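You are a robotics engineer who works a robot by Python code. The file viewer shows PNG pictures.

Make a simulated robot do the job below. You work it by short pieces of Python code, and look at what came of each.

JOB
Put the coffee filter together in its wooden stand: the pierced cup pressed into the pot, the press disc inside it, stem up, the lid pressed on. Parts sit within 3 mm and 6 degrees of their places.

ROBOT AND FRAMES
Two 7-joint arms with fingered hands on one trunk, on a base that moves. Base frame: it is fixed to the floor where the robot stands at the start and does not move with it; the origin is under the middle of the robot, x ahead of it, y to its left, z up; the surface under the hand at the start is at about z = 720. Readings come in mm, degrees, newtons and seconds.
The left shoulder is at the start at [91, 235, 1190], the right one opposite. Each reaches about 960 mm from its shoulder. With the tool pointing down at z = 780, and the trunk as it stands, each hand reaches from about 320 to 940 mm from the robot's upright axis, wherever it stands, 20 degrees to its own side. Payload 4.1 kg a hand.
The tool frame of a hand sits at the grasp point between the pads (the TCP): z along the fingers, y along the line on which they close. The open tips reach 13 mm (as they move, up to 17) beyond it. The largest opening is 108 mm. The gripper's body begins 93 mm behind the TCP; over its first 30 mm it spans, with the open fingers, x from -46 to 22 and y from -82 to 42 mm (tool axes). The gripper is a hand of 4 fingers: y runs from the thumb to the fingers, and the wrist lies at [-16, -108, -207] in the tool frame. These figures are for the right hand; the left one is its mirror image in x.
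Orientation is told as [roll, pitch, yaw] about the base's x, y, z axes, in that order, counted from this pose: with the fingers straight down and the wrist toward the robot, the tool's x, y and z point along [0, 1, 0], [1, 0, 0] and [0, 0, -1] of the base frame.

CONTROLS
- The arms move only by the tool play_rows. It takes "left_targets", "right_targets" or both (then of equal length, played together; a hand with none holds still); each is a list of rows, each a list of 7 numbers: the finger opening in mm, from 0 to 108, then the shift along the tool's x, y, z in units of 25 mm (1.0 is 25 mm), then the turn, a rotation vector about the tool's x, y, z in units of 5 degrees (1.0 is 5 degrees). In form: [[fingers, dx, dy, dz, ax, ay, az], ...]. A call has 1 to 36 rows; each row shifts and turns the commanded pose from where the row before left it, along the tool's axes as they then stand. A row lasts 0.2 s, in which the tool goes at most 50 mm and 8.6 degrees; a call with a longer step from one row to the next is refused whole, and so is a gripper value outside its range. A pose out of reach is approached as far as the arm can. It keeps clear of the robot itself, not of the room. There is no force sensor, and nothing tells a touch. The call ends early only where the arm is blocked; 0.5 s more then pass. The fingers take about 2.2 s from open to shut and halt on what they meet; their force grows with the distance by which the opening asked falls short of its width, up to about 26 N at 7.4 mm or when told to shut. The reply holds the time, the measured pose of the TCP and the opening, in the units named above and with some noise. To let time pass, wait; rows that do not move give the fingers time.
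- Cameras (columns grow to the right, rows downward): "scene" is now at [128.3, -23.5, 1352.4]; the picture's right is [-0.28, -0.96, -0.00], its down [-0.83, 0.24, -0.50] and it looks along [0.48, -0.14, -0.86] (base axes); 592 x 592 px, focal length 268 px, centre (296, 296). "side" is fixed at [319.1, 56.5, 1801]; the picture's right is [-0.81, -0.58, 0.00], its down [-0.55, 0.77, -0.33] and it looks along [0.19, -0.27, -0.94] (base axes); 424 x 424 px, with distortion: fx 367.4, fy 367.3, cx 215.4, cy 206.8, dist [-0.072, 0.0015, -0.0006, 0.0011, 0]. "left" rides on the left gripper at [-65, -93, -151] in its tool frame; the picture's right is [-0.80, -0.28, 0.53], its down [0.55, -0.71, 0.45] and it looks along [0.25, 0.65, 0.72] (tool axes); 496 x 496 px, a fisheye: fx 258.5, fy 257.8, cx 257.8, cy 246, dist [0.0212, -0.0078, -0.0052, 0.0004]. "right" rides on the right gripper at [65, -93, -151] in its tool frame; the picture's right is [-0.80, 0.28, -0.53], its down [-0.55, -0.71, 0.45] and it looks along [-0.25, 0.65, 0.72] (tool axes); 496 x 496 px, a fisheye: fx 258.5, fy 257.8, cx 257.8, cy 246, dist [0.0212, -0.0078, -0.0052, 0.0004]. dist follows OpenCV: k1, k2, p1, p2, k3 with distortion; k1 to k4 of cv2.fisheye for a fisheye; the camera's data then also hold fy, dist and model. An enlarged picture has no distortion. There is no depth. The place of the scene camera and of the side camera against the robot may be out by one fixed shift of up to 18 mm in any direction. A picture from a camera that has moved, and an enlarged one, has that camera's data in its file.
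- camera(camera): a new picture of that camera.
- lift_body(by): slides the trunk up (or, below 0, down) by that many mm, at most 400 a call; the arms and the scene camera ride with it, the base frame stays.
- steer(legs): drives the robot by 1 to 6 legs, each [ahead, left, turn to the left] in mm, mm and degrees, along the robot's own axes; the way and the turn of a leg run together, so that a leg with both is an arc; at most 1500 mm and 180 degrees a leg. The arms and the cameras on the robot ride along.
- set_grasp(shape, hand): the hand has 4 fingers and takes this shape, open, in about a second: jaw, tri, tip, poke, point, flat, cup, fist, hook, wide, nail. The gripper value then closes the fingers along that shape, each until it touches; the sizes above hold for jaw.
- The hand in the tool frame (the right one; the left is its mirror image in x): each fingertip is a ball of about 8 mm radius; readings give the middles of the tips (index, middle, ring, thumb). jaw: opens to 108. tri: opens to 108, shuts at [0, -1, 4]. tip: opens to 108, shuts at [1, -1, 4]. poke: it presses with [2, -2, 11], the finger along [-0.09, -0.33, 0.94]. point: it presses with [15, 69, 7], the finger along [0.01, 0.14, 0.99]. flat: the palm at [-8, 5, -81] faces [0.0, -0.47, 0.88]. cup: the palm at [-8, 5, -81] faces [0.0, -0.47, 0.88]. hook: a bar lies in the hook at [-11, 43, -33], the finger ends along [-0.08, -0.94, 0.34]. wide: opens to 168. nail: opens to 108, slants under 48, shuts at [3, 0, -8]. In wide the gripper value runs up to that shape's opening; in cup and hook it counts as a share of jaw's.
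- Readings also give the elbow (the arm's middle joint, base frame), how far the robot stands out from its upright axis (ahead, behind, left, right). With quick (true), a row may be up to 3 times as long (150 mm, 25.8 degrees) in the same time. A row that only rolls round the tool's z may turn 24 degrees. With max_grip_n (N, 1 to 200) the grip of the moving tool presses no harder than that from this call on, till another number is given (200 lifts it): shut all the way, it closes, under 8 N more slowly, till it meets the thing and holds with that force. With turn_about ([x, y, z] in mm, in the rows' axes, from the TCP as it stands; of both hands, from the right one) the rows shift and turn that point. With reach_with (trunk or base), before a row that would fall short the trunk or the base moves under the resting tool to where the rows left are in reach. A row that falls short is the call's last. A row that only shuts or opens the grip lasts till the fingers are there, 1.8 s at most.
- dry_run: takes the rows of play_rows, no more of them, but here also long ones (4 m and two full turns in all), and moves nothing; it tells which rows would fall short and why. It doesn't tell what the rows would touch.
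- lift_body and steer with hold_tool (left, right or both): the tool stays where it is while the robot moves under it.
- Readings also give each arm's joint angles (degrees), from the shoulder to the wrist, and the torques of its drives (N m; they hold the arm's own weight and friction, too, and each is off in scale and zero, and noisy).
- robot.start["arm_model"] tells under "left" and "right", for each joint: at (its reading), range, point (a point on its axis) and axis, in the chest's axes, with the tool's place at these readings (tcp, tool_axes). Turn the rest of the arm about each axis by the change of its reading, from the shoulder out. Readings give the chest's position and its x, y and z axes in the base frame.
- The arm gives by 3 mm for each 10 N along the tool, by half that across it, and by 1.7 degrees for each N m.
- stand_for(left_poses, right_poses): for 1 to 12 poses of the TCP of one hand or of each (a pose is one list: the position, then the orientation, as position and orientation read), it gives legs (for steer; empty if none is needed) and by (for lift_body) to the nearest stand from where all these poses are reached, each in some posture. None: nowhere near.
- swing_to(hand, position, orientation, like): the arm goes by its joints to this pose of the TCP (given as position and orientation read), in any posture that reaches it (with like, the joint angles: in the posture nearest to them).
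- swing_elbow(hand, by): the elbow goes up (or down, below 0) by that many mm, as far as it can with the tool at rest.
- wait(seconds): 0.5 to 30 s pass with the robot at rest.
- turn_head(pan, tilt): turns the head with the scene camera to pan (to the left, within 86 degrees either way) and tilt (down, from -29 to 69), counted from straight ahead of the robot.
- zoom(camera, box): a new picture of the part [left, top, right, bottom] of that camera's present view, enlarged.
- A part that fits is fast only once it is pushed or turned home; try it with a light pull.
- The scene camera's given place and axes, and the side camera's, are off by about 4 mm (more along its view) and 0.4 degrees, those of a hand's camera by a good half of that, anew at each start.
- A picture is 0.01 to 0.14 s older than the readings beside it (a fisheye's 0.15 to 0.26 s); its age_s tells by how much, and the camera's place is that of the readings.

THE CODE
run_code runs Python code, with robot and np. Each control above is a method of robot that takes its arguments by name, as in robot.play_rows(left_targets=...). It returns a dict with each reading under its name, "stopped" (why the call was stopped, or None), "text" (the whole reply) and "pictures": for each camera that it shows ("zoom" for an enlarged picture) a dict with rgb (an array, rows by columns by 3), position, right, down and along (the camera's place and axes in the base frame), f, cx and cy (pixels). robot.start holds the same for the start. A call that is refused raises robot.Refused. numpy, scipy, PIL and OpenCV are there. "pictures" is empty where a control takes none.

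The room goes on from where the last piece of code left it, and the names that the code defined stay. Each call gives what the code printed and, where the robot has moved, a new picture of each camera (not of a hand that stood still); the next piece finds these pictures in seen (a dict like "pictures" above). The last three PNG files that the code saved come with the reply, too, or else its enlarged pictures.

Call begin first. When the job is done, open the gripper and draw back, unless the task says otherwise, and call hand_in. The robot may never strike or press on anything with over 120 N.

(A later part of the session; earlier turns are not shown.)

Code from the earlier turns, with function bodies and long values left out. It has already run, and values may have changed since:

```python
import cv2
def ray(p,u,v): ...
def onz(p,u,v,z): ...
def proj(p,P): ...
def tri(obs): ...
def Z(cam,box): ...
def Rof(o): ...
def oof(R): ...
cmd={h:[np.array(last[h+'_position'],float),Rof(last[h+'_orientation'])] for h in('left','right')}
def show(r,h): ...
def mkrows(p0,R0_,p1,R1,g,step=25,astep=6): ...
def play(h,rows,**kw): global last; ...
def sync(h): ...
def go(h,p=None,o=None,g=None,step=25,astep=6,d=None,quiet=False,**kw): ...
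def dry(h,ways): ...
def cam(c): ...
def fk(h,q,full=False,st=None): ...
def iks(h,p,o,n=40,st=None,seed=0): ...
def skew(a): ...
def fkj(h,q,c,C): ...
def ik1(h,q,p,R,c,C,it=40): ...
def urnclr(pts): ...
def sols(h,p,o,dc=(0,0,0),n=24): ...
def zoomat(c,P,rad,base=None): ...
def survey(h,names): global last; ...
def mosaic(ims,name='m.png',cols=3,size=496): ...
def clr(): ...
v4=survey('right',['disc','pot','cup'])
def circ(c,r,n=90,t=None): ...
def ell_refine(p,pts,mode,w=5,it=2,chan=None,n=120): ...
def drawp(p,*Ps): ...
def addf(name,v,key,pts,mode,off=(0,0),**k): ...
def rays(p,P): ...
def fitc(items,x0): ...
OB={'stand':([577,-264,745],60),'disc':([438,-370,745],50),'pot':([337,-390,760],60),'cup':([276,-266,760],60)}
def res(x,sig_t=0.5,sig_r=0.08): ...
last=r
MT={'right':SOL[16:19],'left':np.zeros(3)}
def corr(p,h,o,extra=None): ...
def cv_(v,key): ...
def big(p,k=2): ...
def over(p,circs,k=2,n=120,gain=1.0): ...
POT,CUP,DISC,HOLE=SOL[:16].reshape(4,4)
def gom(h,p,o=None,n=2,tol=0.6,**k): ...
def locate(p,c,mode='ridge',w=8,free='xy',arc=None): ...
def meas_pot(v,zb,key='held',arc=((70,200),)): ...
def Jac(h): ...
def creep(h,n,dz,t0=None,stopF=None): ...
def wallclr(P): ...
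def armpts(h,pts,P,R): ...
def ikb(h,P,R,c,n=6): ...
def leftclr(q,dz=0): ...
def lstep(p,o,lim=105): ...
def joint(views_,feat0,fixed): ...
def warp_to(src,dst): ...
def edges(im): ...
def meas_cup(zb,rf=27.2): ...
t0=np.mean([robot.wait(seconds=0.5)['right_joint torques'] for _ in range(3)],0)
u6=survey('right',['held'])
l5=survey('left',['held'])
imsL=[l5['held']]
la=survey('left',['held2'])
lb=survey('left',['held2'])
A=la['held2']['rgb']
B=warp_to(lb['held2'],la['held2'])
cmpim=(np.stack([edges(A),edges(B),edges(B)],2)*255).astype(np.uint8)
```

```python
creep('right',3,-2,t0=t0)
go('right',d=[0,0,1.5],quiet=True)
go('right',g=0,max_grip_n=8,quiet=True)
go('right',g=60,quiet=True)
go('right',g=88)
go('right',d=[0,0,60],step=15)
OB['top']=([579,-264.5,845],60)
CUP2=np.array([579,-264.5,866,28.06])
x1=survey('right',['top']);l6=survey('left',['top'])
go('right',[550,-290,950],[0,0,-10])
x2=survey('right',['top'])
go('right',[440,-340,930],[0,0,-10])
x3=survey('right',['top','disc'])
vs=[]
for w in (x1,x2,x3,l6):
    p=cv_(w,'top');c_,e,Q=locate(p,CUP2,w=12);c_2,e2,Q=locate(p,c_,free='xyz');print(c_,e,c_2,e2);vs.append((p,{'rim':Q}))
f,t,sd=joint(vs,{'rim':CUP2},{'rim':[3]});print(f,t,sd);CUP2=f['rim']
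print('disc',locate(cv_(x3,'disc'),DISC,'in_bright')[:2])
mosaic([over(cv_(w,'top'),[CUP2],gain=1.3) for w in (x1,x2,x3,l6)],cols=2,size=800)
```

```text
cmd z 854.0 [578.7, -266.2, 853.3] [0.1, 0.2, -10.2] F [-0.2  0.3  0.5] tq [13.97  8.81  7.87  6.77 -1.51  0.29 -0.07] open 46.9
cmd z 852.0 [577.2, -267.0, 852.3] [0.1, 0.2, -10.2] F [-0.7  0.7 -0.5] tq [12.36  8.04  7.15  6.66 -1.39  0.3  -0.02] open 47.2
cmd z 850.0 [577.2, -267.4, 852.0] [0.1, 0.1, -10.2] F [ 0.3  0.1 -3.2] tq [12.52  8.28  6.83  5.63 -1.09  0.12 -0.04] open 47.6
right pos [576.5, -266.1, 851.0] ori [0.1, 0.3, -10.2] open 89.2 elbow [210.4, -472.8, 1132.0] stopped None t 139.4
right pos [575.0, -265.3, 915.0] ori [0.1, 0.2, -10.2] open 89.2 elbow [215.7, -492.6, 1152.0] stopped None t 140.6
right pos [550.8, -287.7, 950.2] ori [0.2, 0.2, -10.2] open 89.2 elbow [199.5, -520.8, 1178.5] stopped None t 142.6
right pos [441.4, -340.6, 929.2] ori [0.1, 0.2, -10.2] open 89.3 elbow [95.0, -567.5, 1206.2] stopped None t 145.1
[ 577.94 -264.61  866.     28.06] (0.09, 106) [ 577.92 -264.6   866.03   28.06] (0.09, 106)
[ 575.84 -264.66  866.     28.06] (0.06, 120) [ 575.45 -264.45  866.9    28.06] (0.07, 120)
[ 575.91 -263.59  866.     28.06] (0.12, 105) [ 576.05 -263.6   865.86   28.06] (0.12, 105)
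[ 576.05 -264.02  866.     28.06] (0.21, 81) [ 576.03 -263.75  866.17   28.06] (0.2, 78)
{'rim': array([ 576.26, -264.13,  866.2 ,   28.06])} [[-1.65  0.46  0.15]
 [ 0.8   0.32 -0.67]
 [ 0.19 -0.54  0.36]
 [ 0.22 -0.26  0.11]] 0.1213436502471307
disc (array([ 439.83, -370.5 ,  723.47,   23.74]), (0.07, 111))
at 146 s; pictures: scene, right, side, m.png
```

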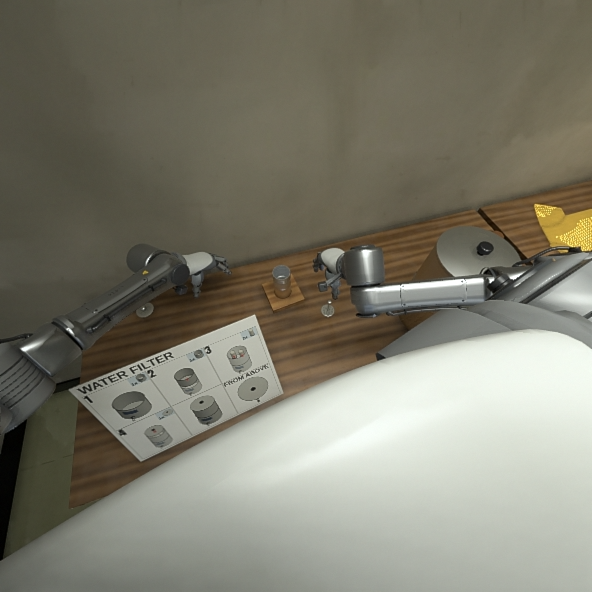

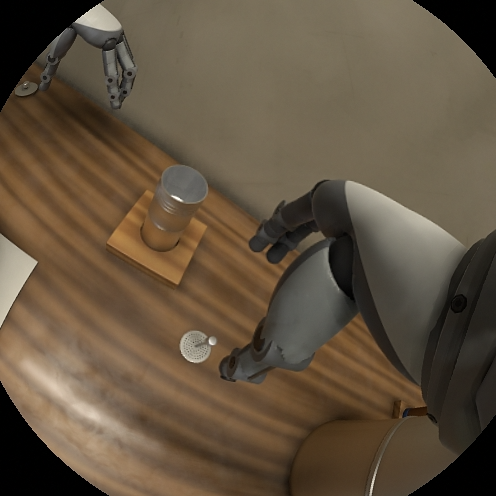

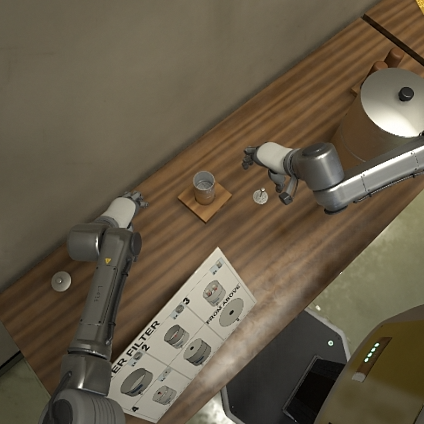

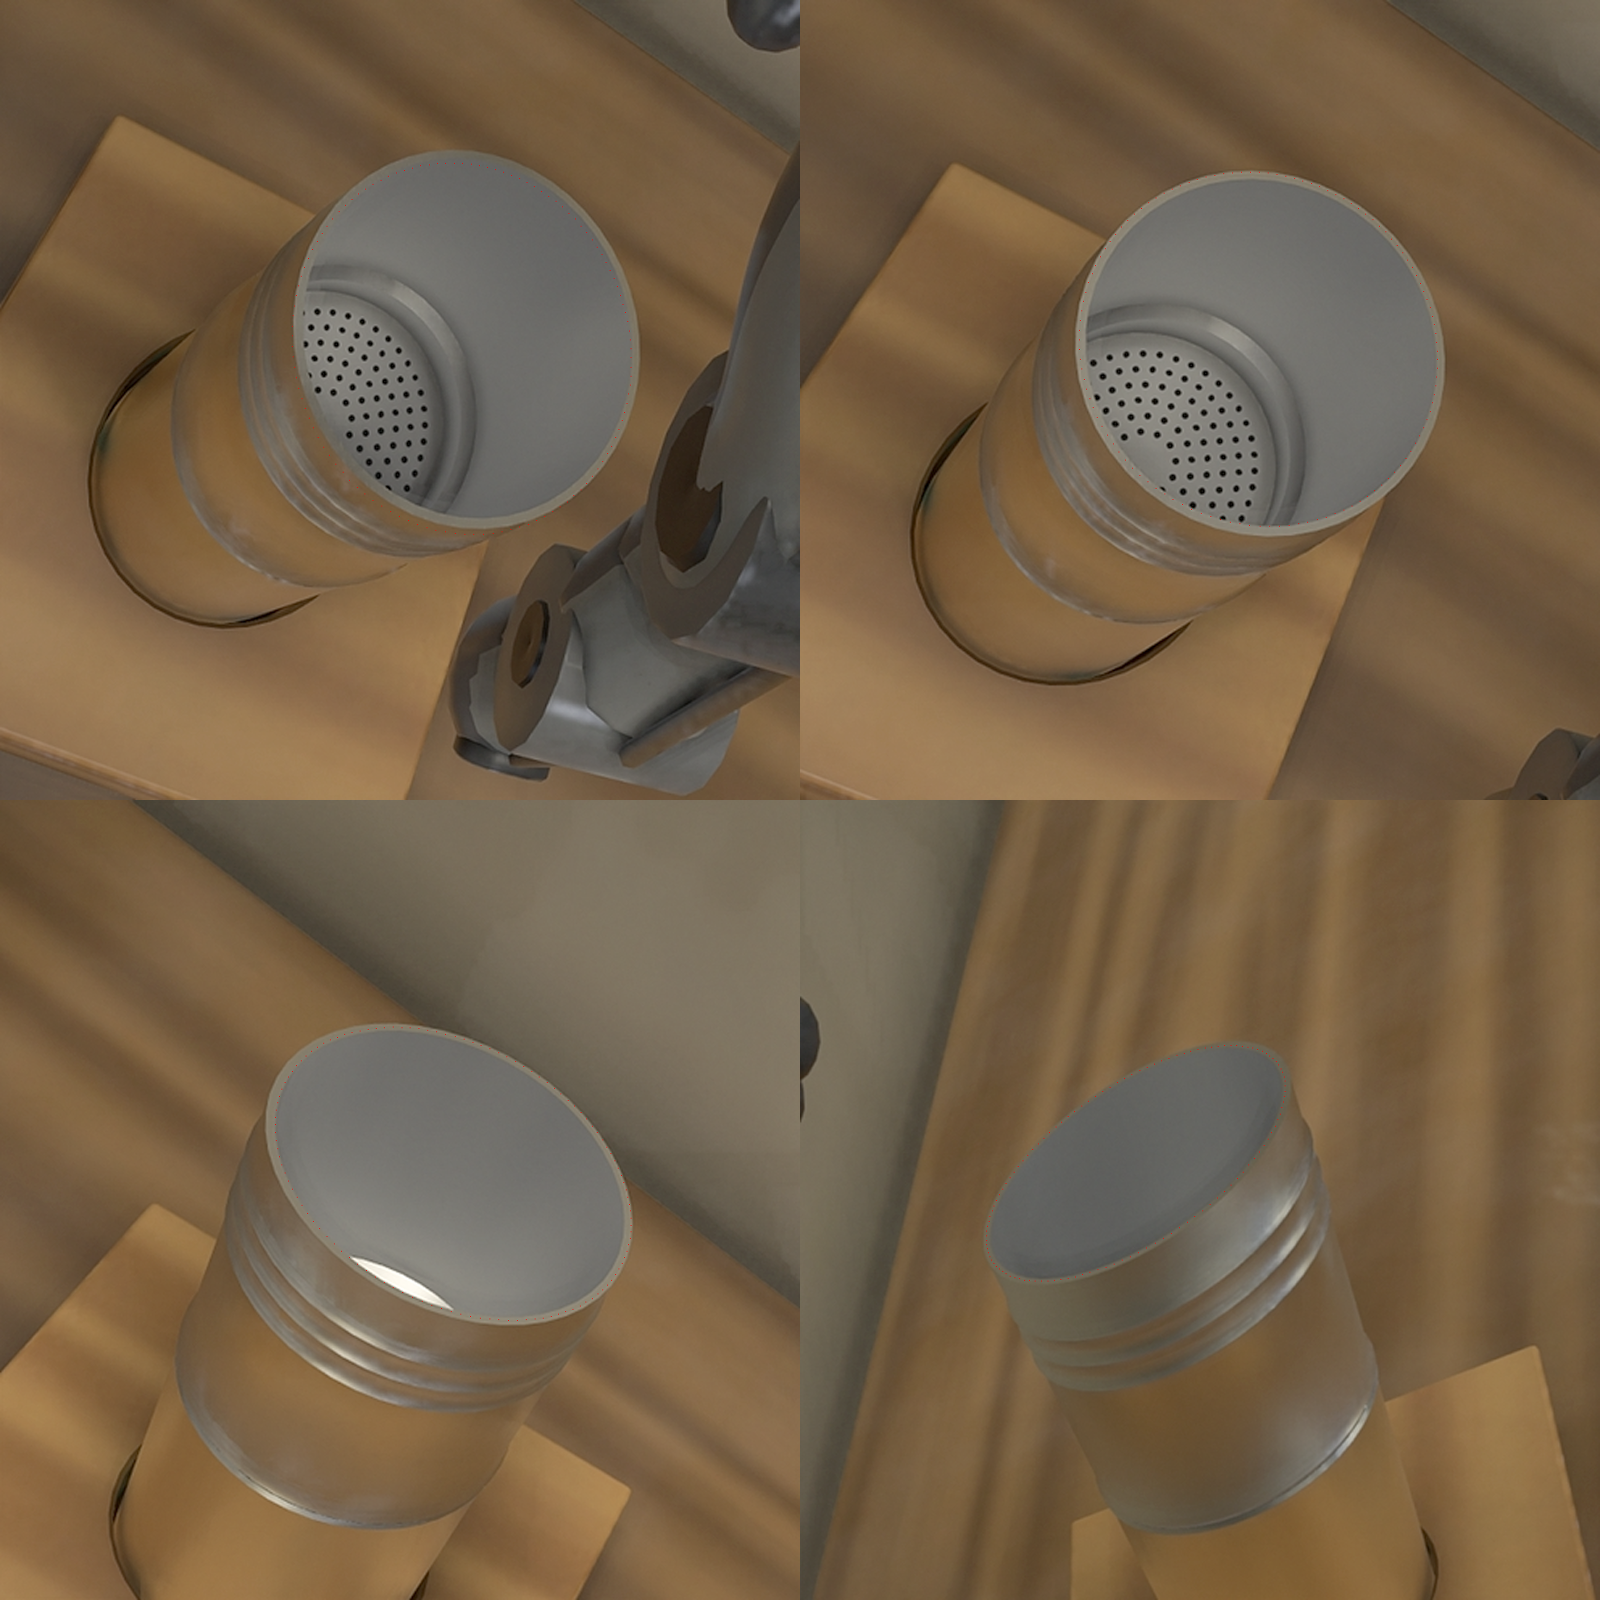

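```python
last=robot.set_grasp(shape='tip',hand='right');print(last['right_fingertips'],last['right_opening'])
go('right',g=13,max_grip_n=10);go('right',g=13);print(last['right_fingertips'])
go('right',[500,-250,930],[0,0,-10])
go('right',[490,-230,880],[0,0,-10]);print(last['right_fingertips'])
OB['tips']=(np.array(last['right_position'])+[0,0,15],55)
lt=survey('left',['tips']);rt=survey('right',['tips'])
P=np.array(last['right_position']);Rt=Rof(last['right_orientation'])
def tipover(p,h='right',zs=(0,5,10,15),k=2,gain=1.5):
    q=big(p,k);q['rgb']=np.clip(255*(q['rgb']/255.)**(1/gain),0,255).astype(np.uint8)
    P=np.array(last[h+'_position']);Rt=Rof(last[h+'_orientation'])
    T=P+np.array(last[h+'_fingertips'])@Rt.T
    im=drawp(q,*[proj(q,circ(P+[0,0,z],27.3,240)) for z in zs])
    for u,v in proj(q,T): cv2.circle(im,(int(u),int(v)),4,(255,255,0),-1)
    return im
mosaic([tipover(cv_(lt,'tips')),tipover(cv_(rt,'tips'))],cols=2,size=992)
```

```text
[[0.4, 60.1, 3.7], [-10.0, -3.6, -48.6], [-27.1, -8.4, -59.8], [-6.6, -61.0, 2.3]] 103.1
right pos [441.8, -340.5, 929.1] ori [0.1, 0.3, -10.2] open 11.6 elbow [95.0, -567.5, 1206.2] stopped None t 148.8
right pos [441.8, -340.5, 929.1] ori [0.1, 0.3, -10.2] open 12.8 elbow [95.0, -567.5, 1206.2] stopped None t 149.2
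[[0.5, 13.7, 5.0], [-9.9, -4.2, -50.7], [-27.0, -7.9, -59.6], [0.4, -14.8, 3.0]]
right pos [501.2, -250.7, 929.5] ori [0.0, 0.3, -10.2] open 12.8 elbow [169.6, -506.9, 1146.0] stopped None t 150.6
right pos [492.2, -231.5, 880.5] ori [0.1, 0.3, -10.2] open 12.8 elbow [166.7, -482.5, 1122.1] stopped None t 152.2
[[0.5, 13.7, 5.0], [-9.7, -4.6, -49.9], [-27.0, -7.9, -59.6], [0.4, -14.8, 3.0]]
at 153 s; pictures: scene, right, side, m.png
```

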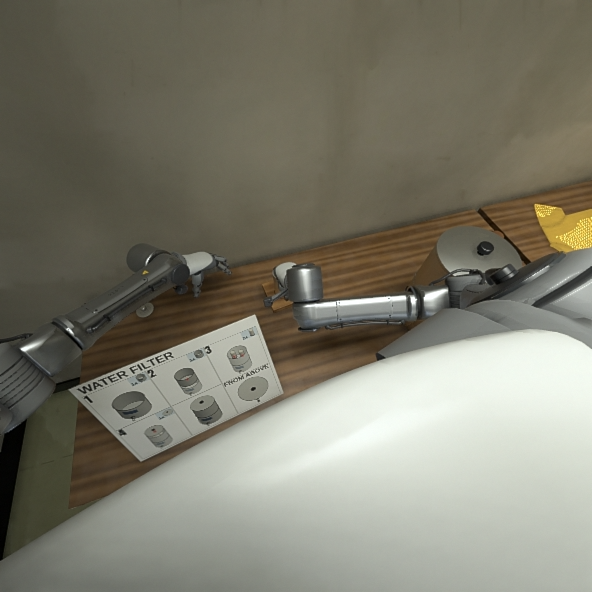

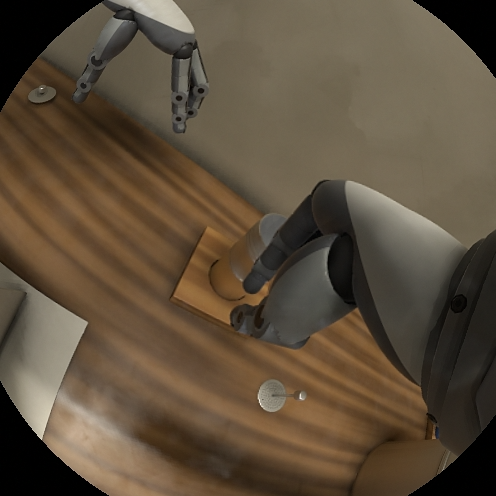

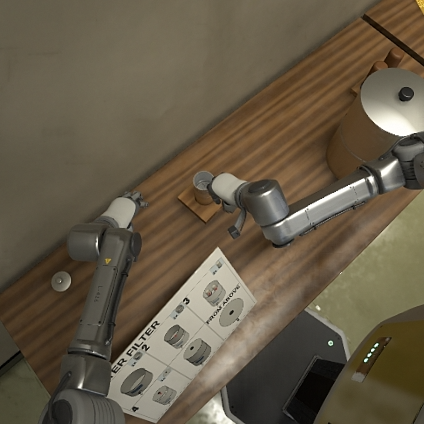

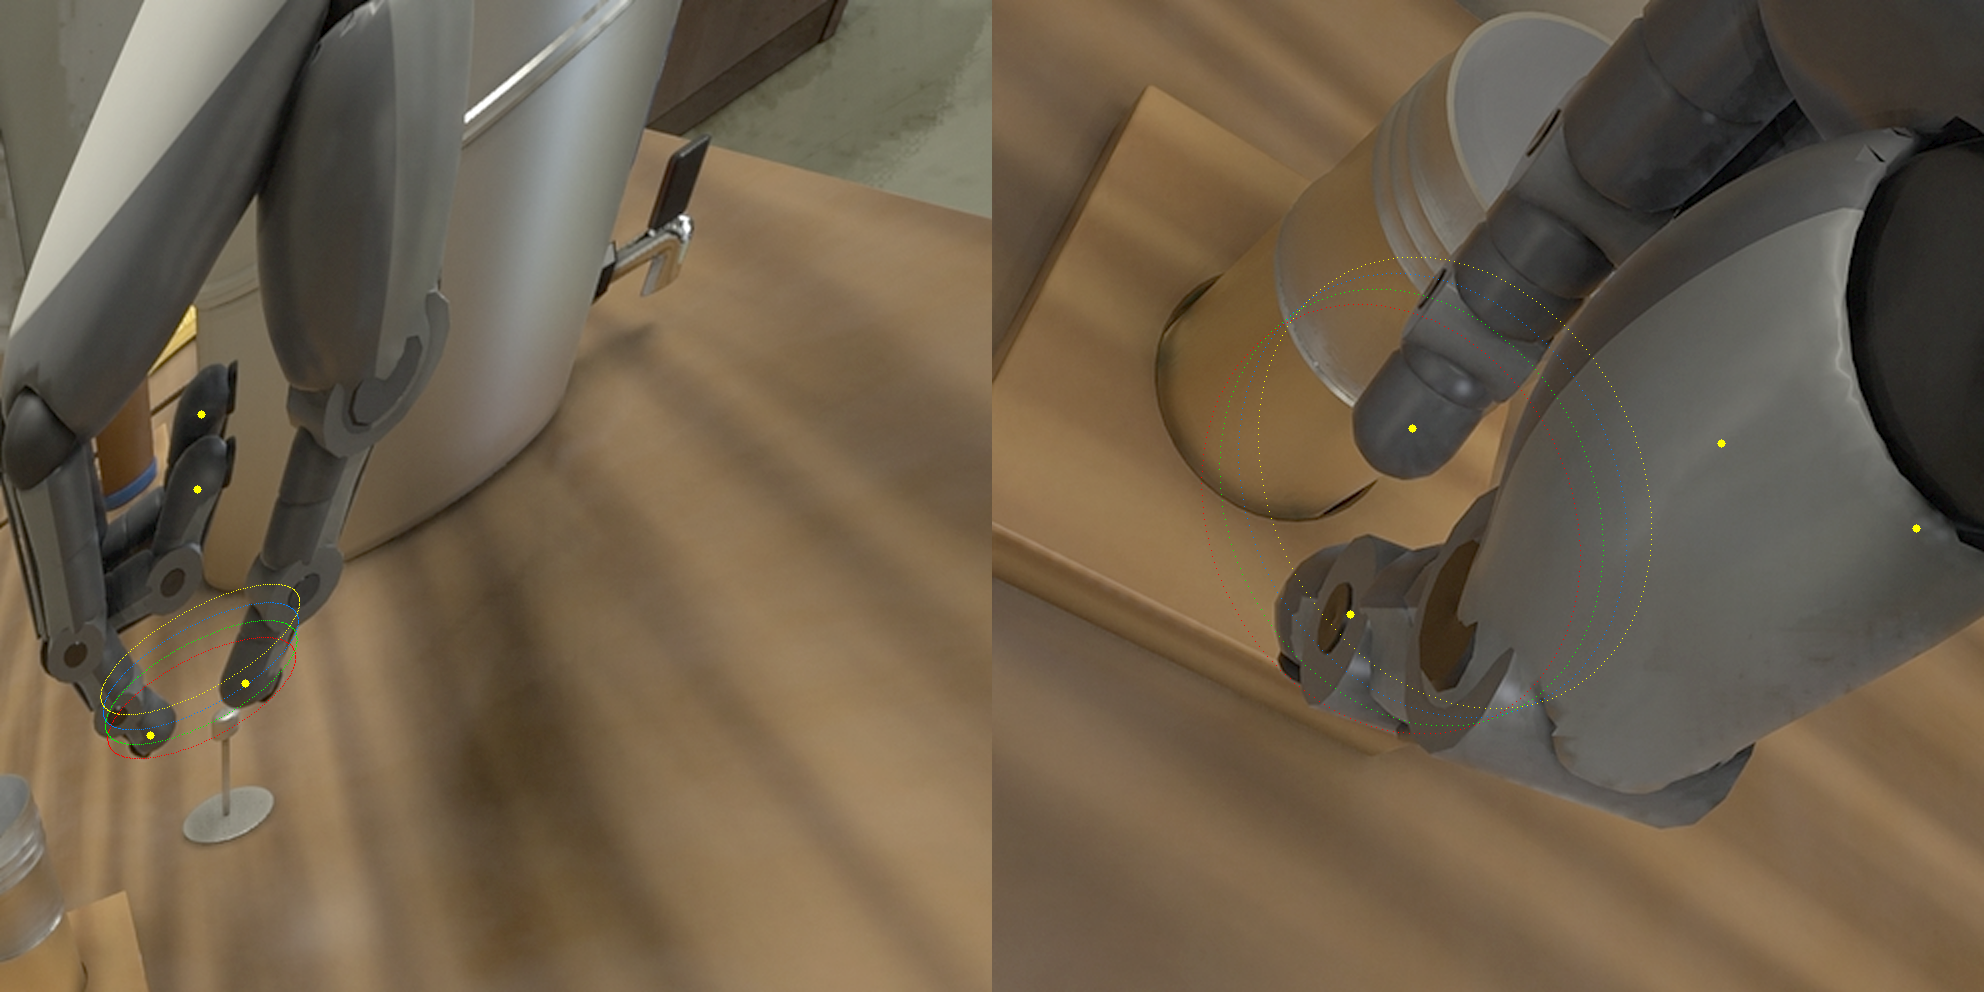

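```python
def planeview(p,O,ex,ez,half=50,ppm=9,gain=1.5,grid=10):
    n=int(2*half*ppm);a=(np.arange(n)-n/2)/ppm
    U,V=np.meshgrid(a,-a);X=O+U.reshape(-1,1)*ex+V.reshape(-1,1)*ez
    uv=proj(p,X).reshape(n,n,2).astype(np.float32)
    im=cv2.remap(np.ascontiguousarray(p['rgb']),uv[...,0],uv[...,1],cv2.INTER_CUBIC)
    im=np.clip(255*(im/255.)**(1/gain),0,255).astype(np.uint8)
    if grid:
        for g in np.arange(-half//grid*grid,half+1,grid):
            k=int(n/2+g*ppm)
            if 0<=k<n:
                im[k,::4]=(255,0,0) if g==0 else (255,255,0);im[::4,k]=(255,0,0) if g==0 else (255,255,0)
    return im
go('right',[540,-250,950],[0,0,-10])
OB['tips']=(np.array(last['right_position'])+[0,0,10],45)
lt=survey('left',['tips'])
P=np.array(last['right_position']);Rt=Rof(last['right_orientation']);print(last['right_fingertips'])
mosaic([planeview(cv_(lt,'tips'),P,-Rt[:,1],-Rt[:,2]),lt['base']],cols=2,size=900)
```

```text
right pos [541.0, -251.7, 953.5] ori [0.1, 0.3, -10.2] open 12.8 elbow [202.4, -498.0, 1157.7] stopped None t 154.6
[[0.5, 13.7, 5.0], [-9.7, -4.6, -49.9], [-27.0, -7.9, -59.6], [0.4, -14.8, 3.0]]
at 155 s; pictures: scene, right, side, m.png
```

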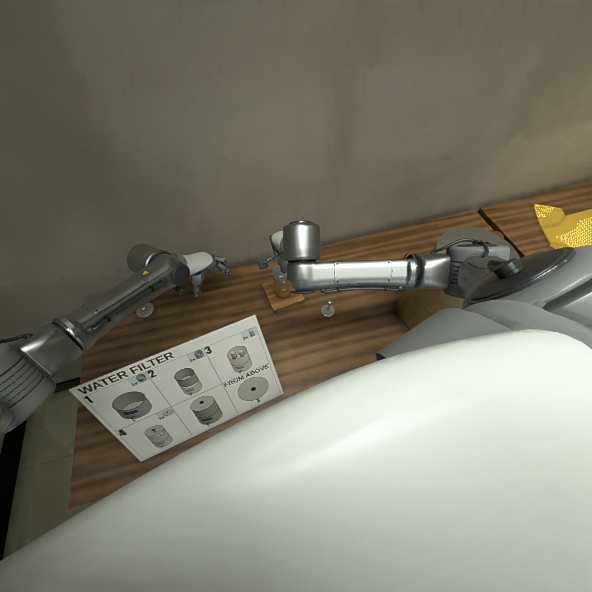

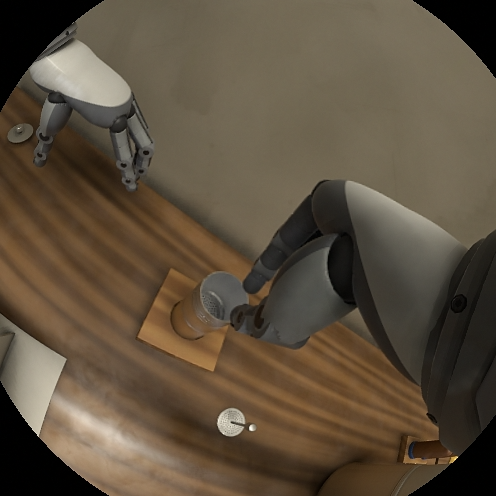

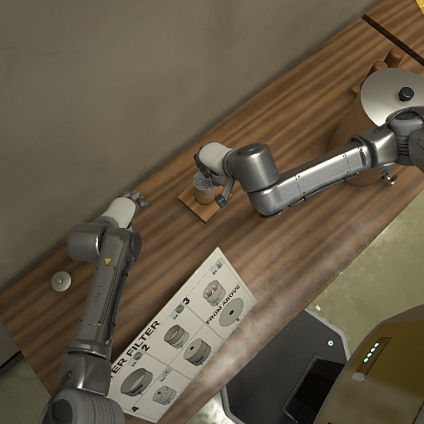

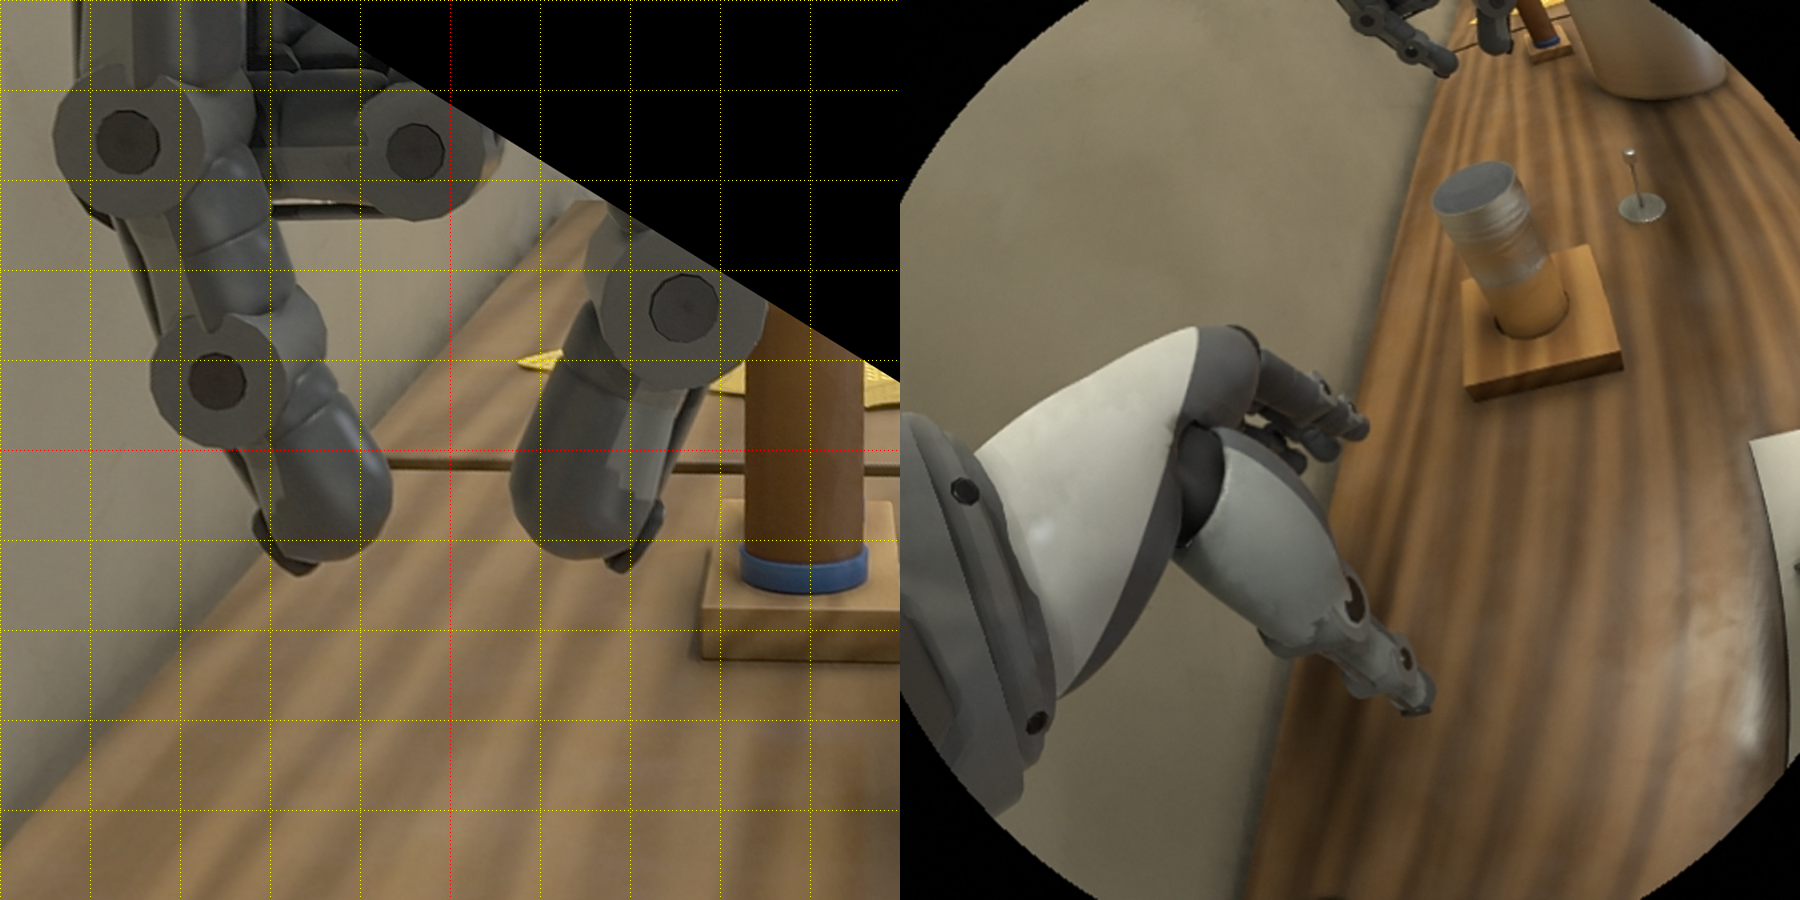

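```python
p=cv_(v4,'cup')
for z in (722,723,724,725,727): print(z,onz(p,1265-992,691-496,z)[:2]-CUP[:2])
go('right',[440,-371,900],[0,0,-10],g=36)
go('right',[440,-371,825],step=15);print(clr(),last['right_fingertips'])
OB['disc']=([440,-371,760],55)
d0=survey('right',['disc']);ld=survey('left',['disc'])
dd,e,Q=locate(cv_(d0,'disc'),DISC,'in_bright');print(dd,e)
mosaic([over(cv_(d0,'disc'),[dd,[*dd[:2],785,6.5]],gain=1.3),planeview(cv_(ld,'disc'),np.array([*dd[:2],770]),np.array([-0.956,0.294,0]),np.array([0,0,1.]))],cols=2,size=900)
```

```text
722 [ 1.59 -1.69]
723 [ 1.37 -1.52]
724 [ 1.16 -1.34]
725 [ 0.94 -1.16]
727 [ 0.5  -0.81]
right pos [441.3, -371.5, 899.8] ori [0.1, 0.3, -10.2] open 35.0 elbow [77.2, -572.0, 1210.4] stopped None t 157.1
right pos [442.0, -368.7, 823.0] ori [0.1, 0.3, -10.2] open 35.0 elbow [72.1, -538.0, 1165.5] stopped None t 158.5
94 [[0.3, 26.0, 3.7], [-9.7, -4.6, -49.9], [-27.0, -7.9, -59.6], [-1.9, -26.1, 2.7]]
[ 439.24 -370.92  723.47   23.74] (0.06, 111)
at 160 s; pictures: scene, right, side, m.png
```

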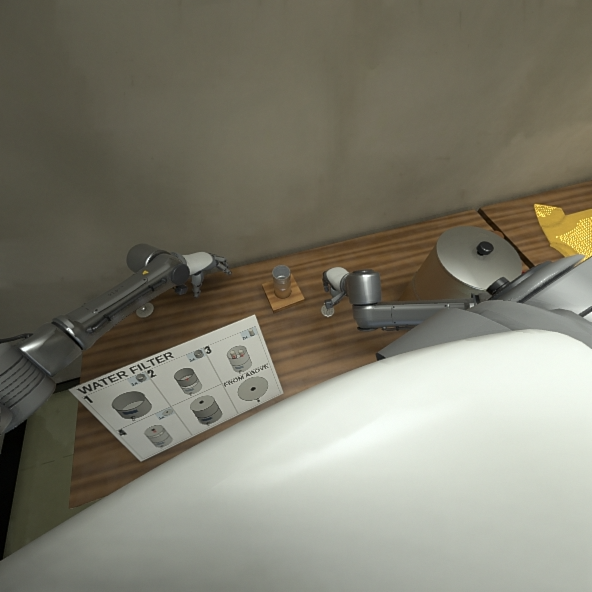

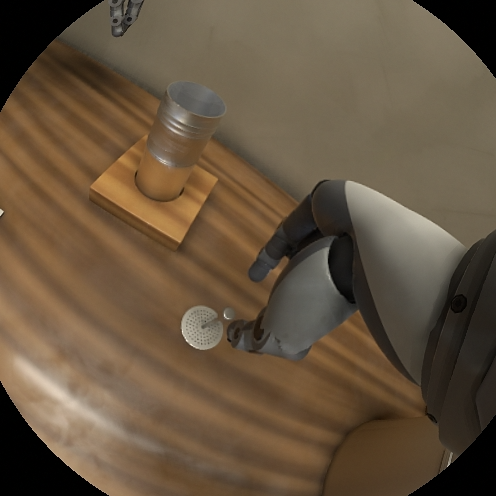

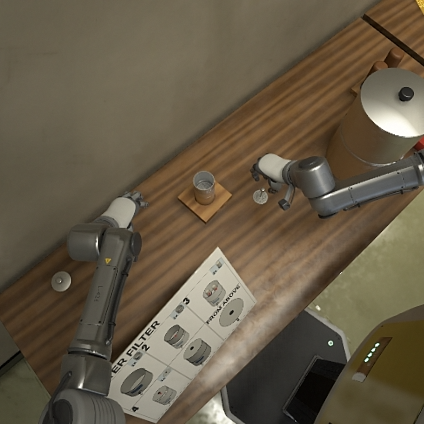

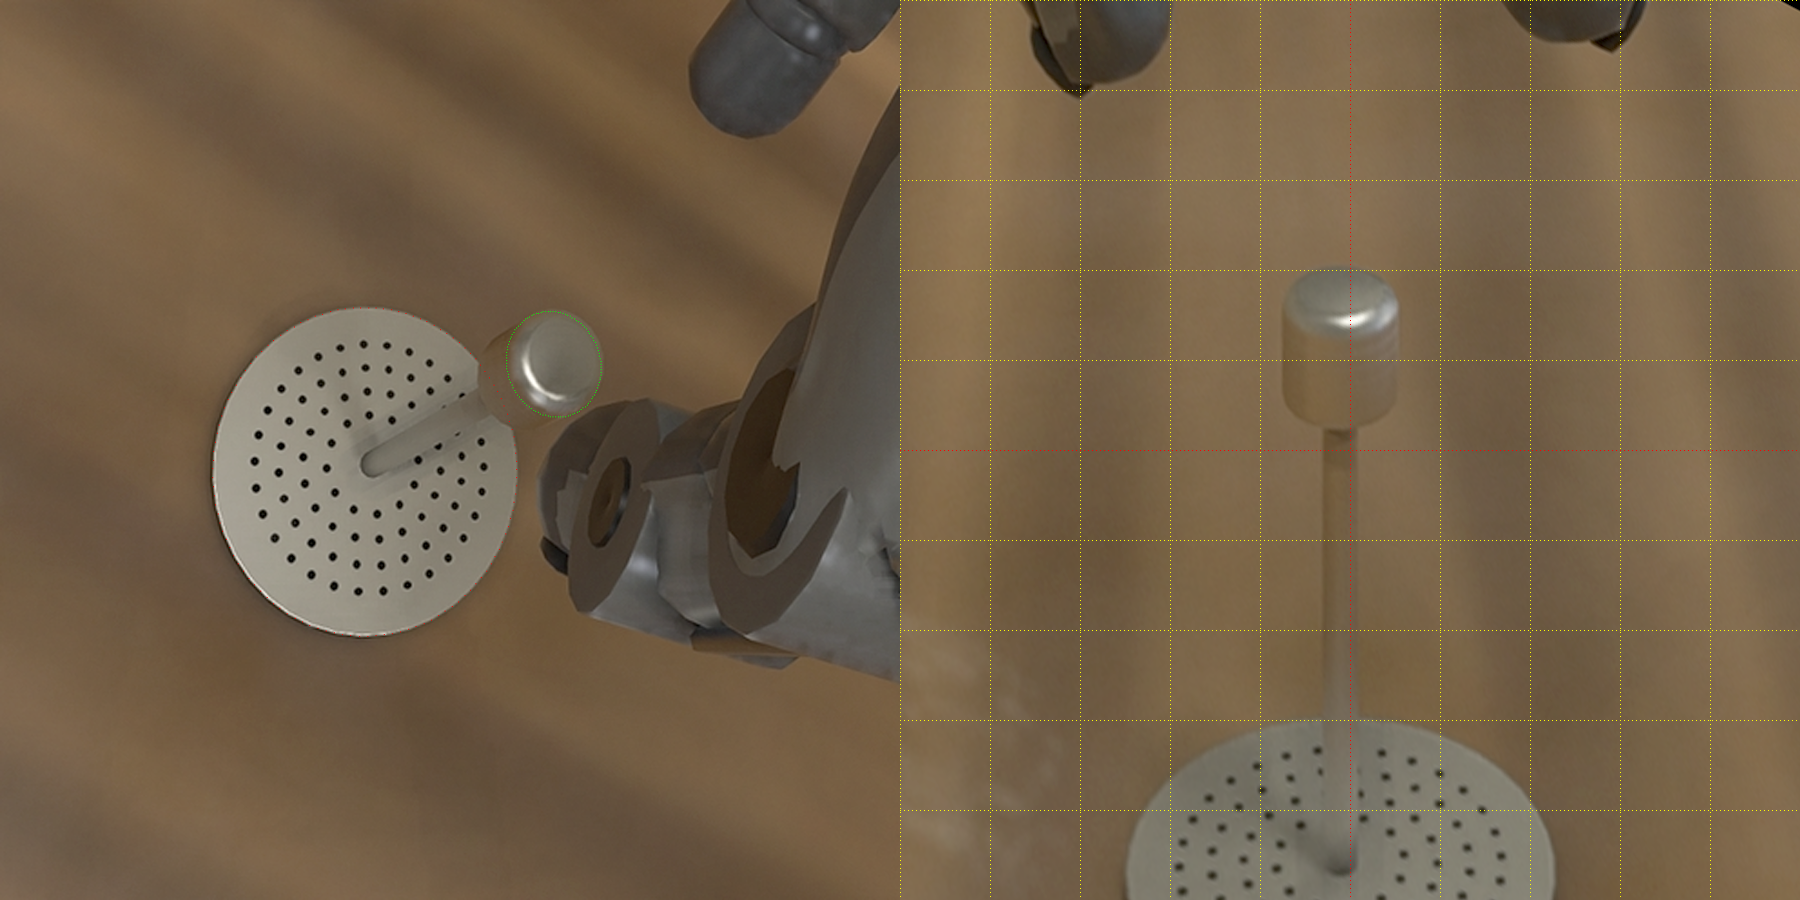

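```python
from scipy import ndimage as ndi
def dots(p,c,rmax=24,thr=0.55):
    g=p['rgb'].astype(float).mean(2);bg=ndi.median_filter(g,15);m=g<thr*bg
    lab,n=ndi.label(m);out=[]
    for i in range(1,n+1):
        yy,xx=np.nonzero(lab==i)
        if 3<=len(yy)<=60 and np.ptp(yy)<9 and np.ptp(xx)<9:
            X=onz(p,xx.mean(),yy.mean(),c[2])
            if np.linalg.norm(X[:2]-c[:2])<rmax: out.append((xx.mean(),yy.mean()))
    return np.array(out)
def ringfit(p,Q,c):
    """centre of the concentric pattern at height c[2]"""
    X=np.array([onz(p,u,v,c[2]) for u,v in Q])[:,:2];best=None
    for dx in np.arange(-4,4,.1):
        for dy in np.arange(-4,4,.1):
            r_=np.sort(np.linalg.norm(X-c[:2]-[dx,dy],axis=1));sc=np.minimum(np.diff(r_),0.15).sum()
            if best is None or sc<best[0]: best=(sc,dx,dy,r_)
    return best
for nm,p,cc in [('v4',cv_(v4,'cup'),[*CUP[:2],724]),('x2',cv_(x2,'top'),[575.5,-264.45,797])]:
    cc=np.array(cc);Q=dots(p,cc);b_=ringfit(p,Q,cc);d=ray(p,*proj(p,cc)[0]);dd_=np.array(b_[1:3])
    print(nm,len(Q),dd_,'z est',cc[2]+dd_@d[:2]/(d[:2]@d[:2])*-d[2],np.unique(b_[3].round(0)))
go('right',[439.3,-371.3,795],step=12,g=28)
go('right',d=[0,0,-7.5],step=4)
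OB['knob']=([440,-371,782],36)
d1=survey('right',['knob','disc']);ld=survey('left',['knob']);print(last['right_fingertips'])
dd,e,Q=locate(cv_(d1,'disc'),DISC,'in_bright');print(dd,e)
mosaic([tipover(cv_(d1,'knob'),zs=()),planeview(cv_(ld,'knob'),np.array([440,-371,785.]),-Rt[:,1],np.array([0,0,1.]),half=35,ppm=12)],cols=2,size=900)
```

```text
v4 118 [ 0.1 -0.1] z est 724.511721343233 [ 6.  9. 12. 15. 17. 18. 20. 21.]
x2 76 [ 0.  -0.2] z est 797.2433176708224 [ 6.  9. 12. 15. 18. 21.]
right pos [439.9, -371.2, 795.0] ori [0.1, 0.3, -10.2] open 27.4 elbow [73.3, -528.0, 1155.4] stopped None t 160.6
right pos [440.6, -369.1, 788.0] ori [0.1, 0.3, -10.2] open 26.1 elbow [72.8, -524.1, 1146.3] stopped None t 161.3
[[0.4, 21.6, 3.4], [-8.4, -4.0, -51.6], [-26.4, -8.5, -58.5], [-0.9, -22.0, 2.5]]
[ 442.07 -370.74  723.47   23.74] (0.07, 96)
at 162 s; pictures: scene, right, side, m.png
```

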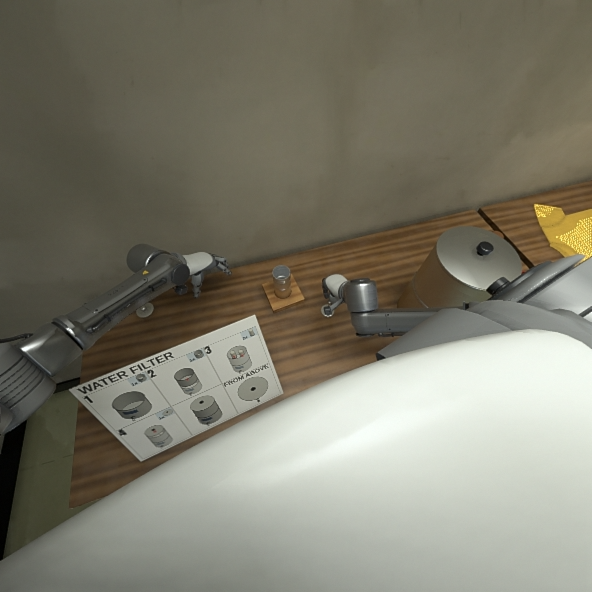

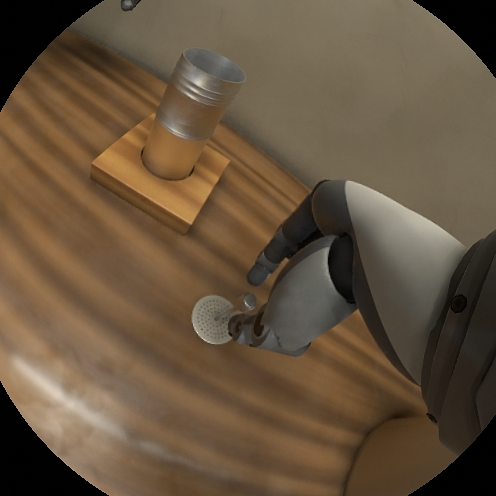

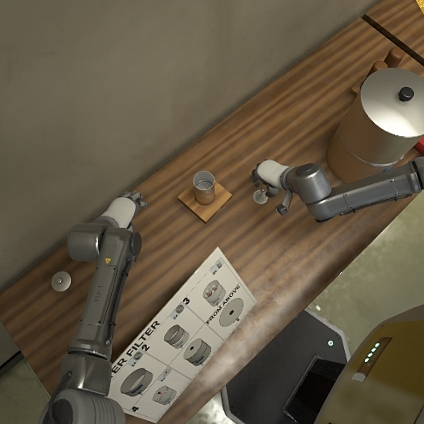

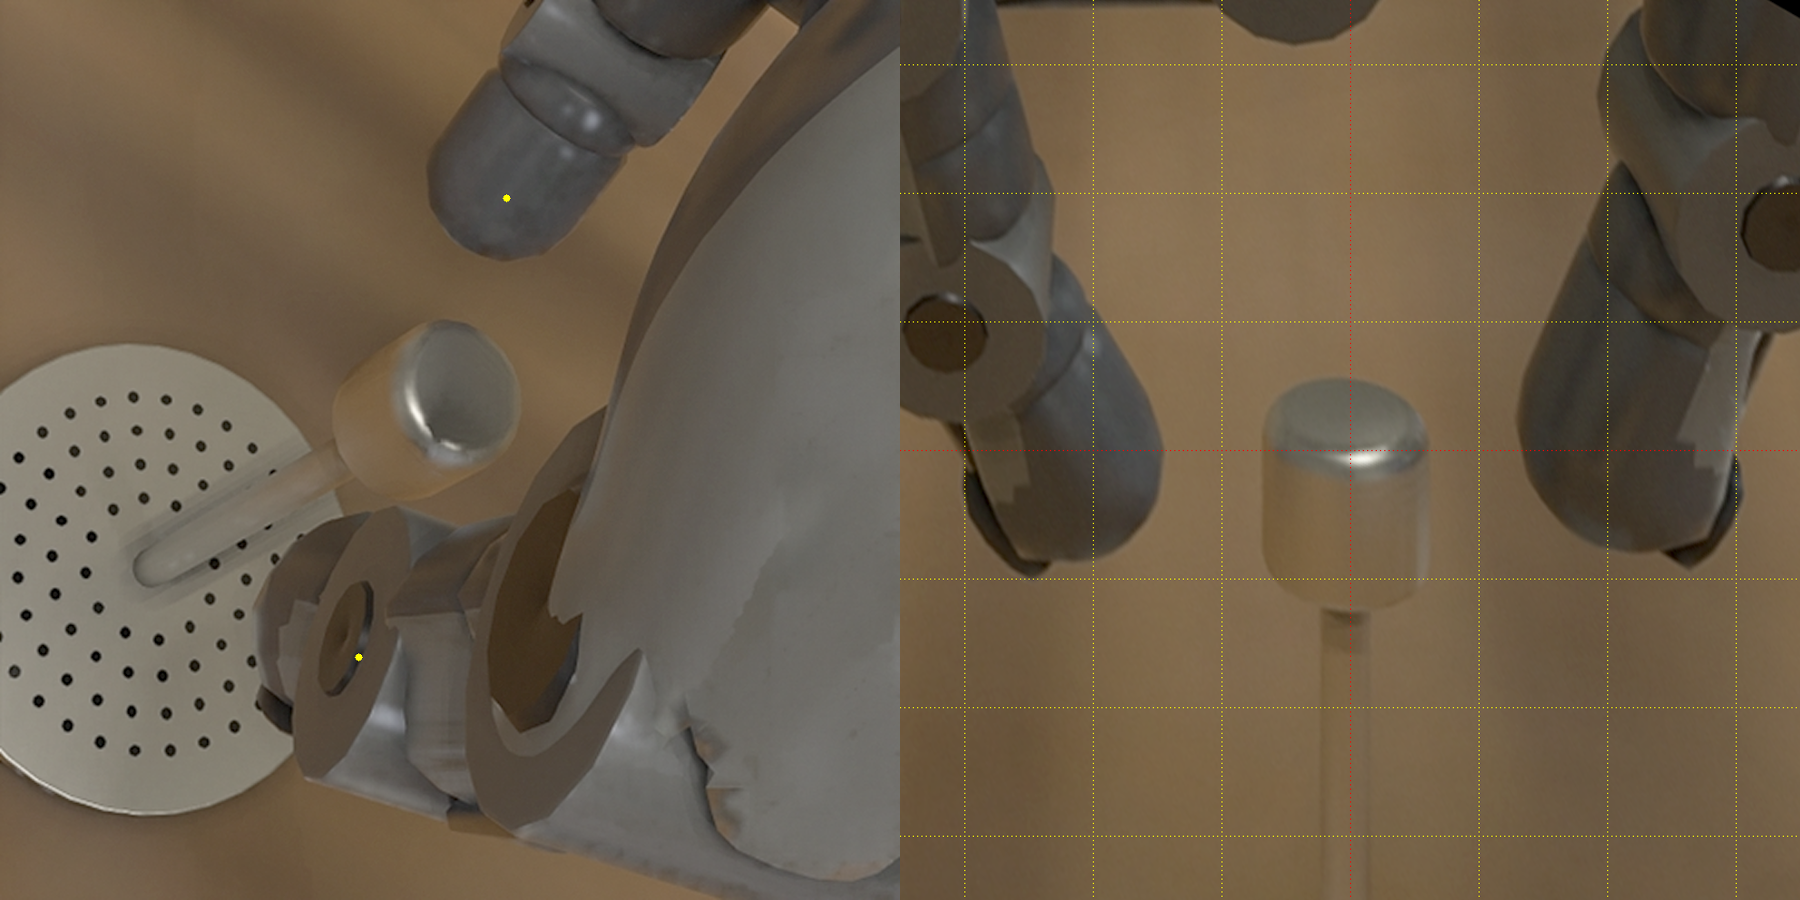

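```python
pr=cv_(d1,'knob');pl=cv_(ld,'knob')
def pv2uv(p,O,ex,half,x,y,size=900):
    X=O+(x-size/2)*2*half/size*ex+(size/2-y)*2*half/size*np.array([0,0,1.]);return proj(p,X)[0]
O=np.array([440,-371,785.]);ex=-Rt[:,1];k=496/900
I_,e1=tri([(pr,497*k,190*k),(pl,*pv2uv(pl,O,ex,35,163,460))])
K_,e2=tri([(pr,465*k,385*k),(pl,*pv2uv(pl,O,ex,35,445,414))])
print(I_,e1,K_,e2)
Rt=Rof(last['right_orientation'])
kt=Rt.T@(K_-I_)+last['right_fingertips'][0];print('knob top in tool frame',kt)
print('from disc circle',Rt.T@(np.r_[dd[:2],786.7]-(pr['position']-Rt@(np.array([64.2,-93.7,-152.1])+MT['right']))))
```

```text
[ 462.35 -371.82  785.44] [0.6, 0.6] [ 441.13 -369.43  789.03] [0.3, 0.3]
knob top in tool frame [-1.    0.28 -0.09]
from disc circle [-1.27 -1.03  0.7 ]
at 162 s; pictures: none, as the robot has not moved
```

```python
go('right',d=Rt@np.array([-1.6,0,0]),g=20,quiet=True)
go('right',g=0,max_grip_n=6);last=robot.wait(seconds=1.0);print(last['right_opening'],last['right_fingertips'])
d2=survey('right',['knob','disc']);ld2=survey('left',['knob'])
print(locate(cv_(d2,'disc'),dd,'in_bright')[:2],last['right_opening'],last['right_fingertips'])
dg=cmd['right'][0].copy()
go('right',d=[0,0,24],step=6)
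OB['disc2']=([440,-371,784],55)
d3=survey('right',['disc2']);ld3=survey('left',['disc2']);print(last['right_opening'],last['right_fingertips'])
print(locate(cv_(d3,'disc2'),dd+[0,0,24,0],'in_bright',w=12)[:2])
mosaic([d2['knob'],planeview(cv_(ld2,'knob'),O,ex,np.array([0,0,1.]),half=35,ppm=12),d3['disc2'],planeview(cv_(ld3,'disc2'),O,ex,np.array([0,0,1.]),half=55,ppm=8)],cols=2,size=800)
```

```text
right pos [439.5, -371.8, 788.7] ori [0.1, 0.3, -10.2] open 11.9 elbow [72.8, -523.3, 1149.9] stopped None t 164.4
11.5 [[1.6, 11.4, 3.8], [-8.5, -2.8, -63.0], [-27.7, -4.6, -71.2], [-0.5, -11.3, 2.7]]
(array([ 440.49, -370.84,  723.47,   23.74]), (0.06, 102)) 11.5 [[1.6, 11.4, 3.8], [-8.5, -2.8, -63.0], [-27.7, -4.6, -71.2], [-0.5, -11.3, 2.7]]
right pos [440.9, -370.6, 812.7] ori [0.1, 0.2, -10.2] open 11.5 elbow [70.4, -536.0, 1163.8] stopped None t 167.5
11.5 [[1.6, 11.4, 3.8], [-8.5, -2.8, -63.0], [-27.7, -4.6, -71.2], [-0.5, -11.3, 2.7]]
(array([ 441.23, -370.14,  747.47,   23.74]), (0.14, 102))
at 169 s; pictures: scene, right, side, m.png
```

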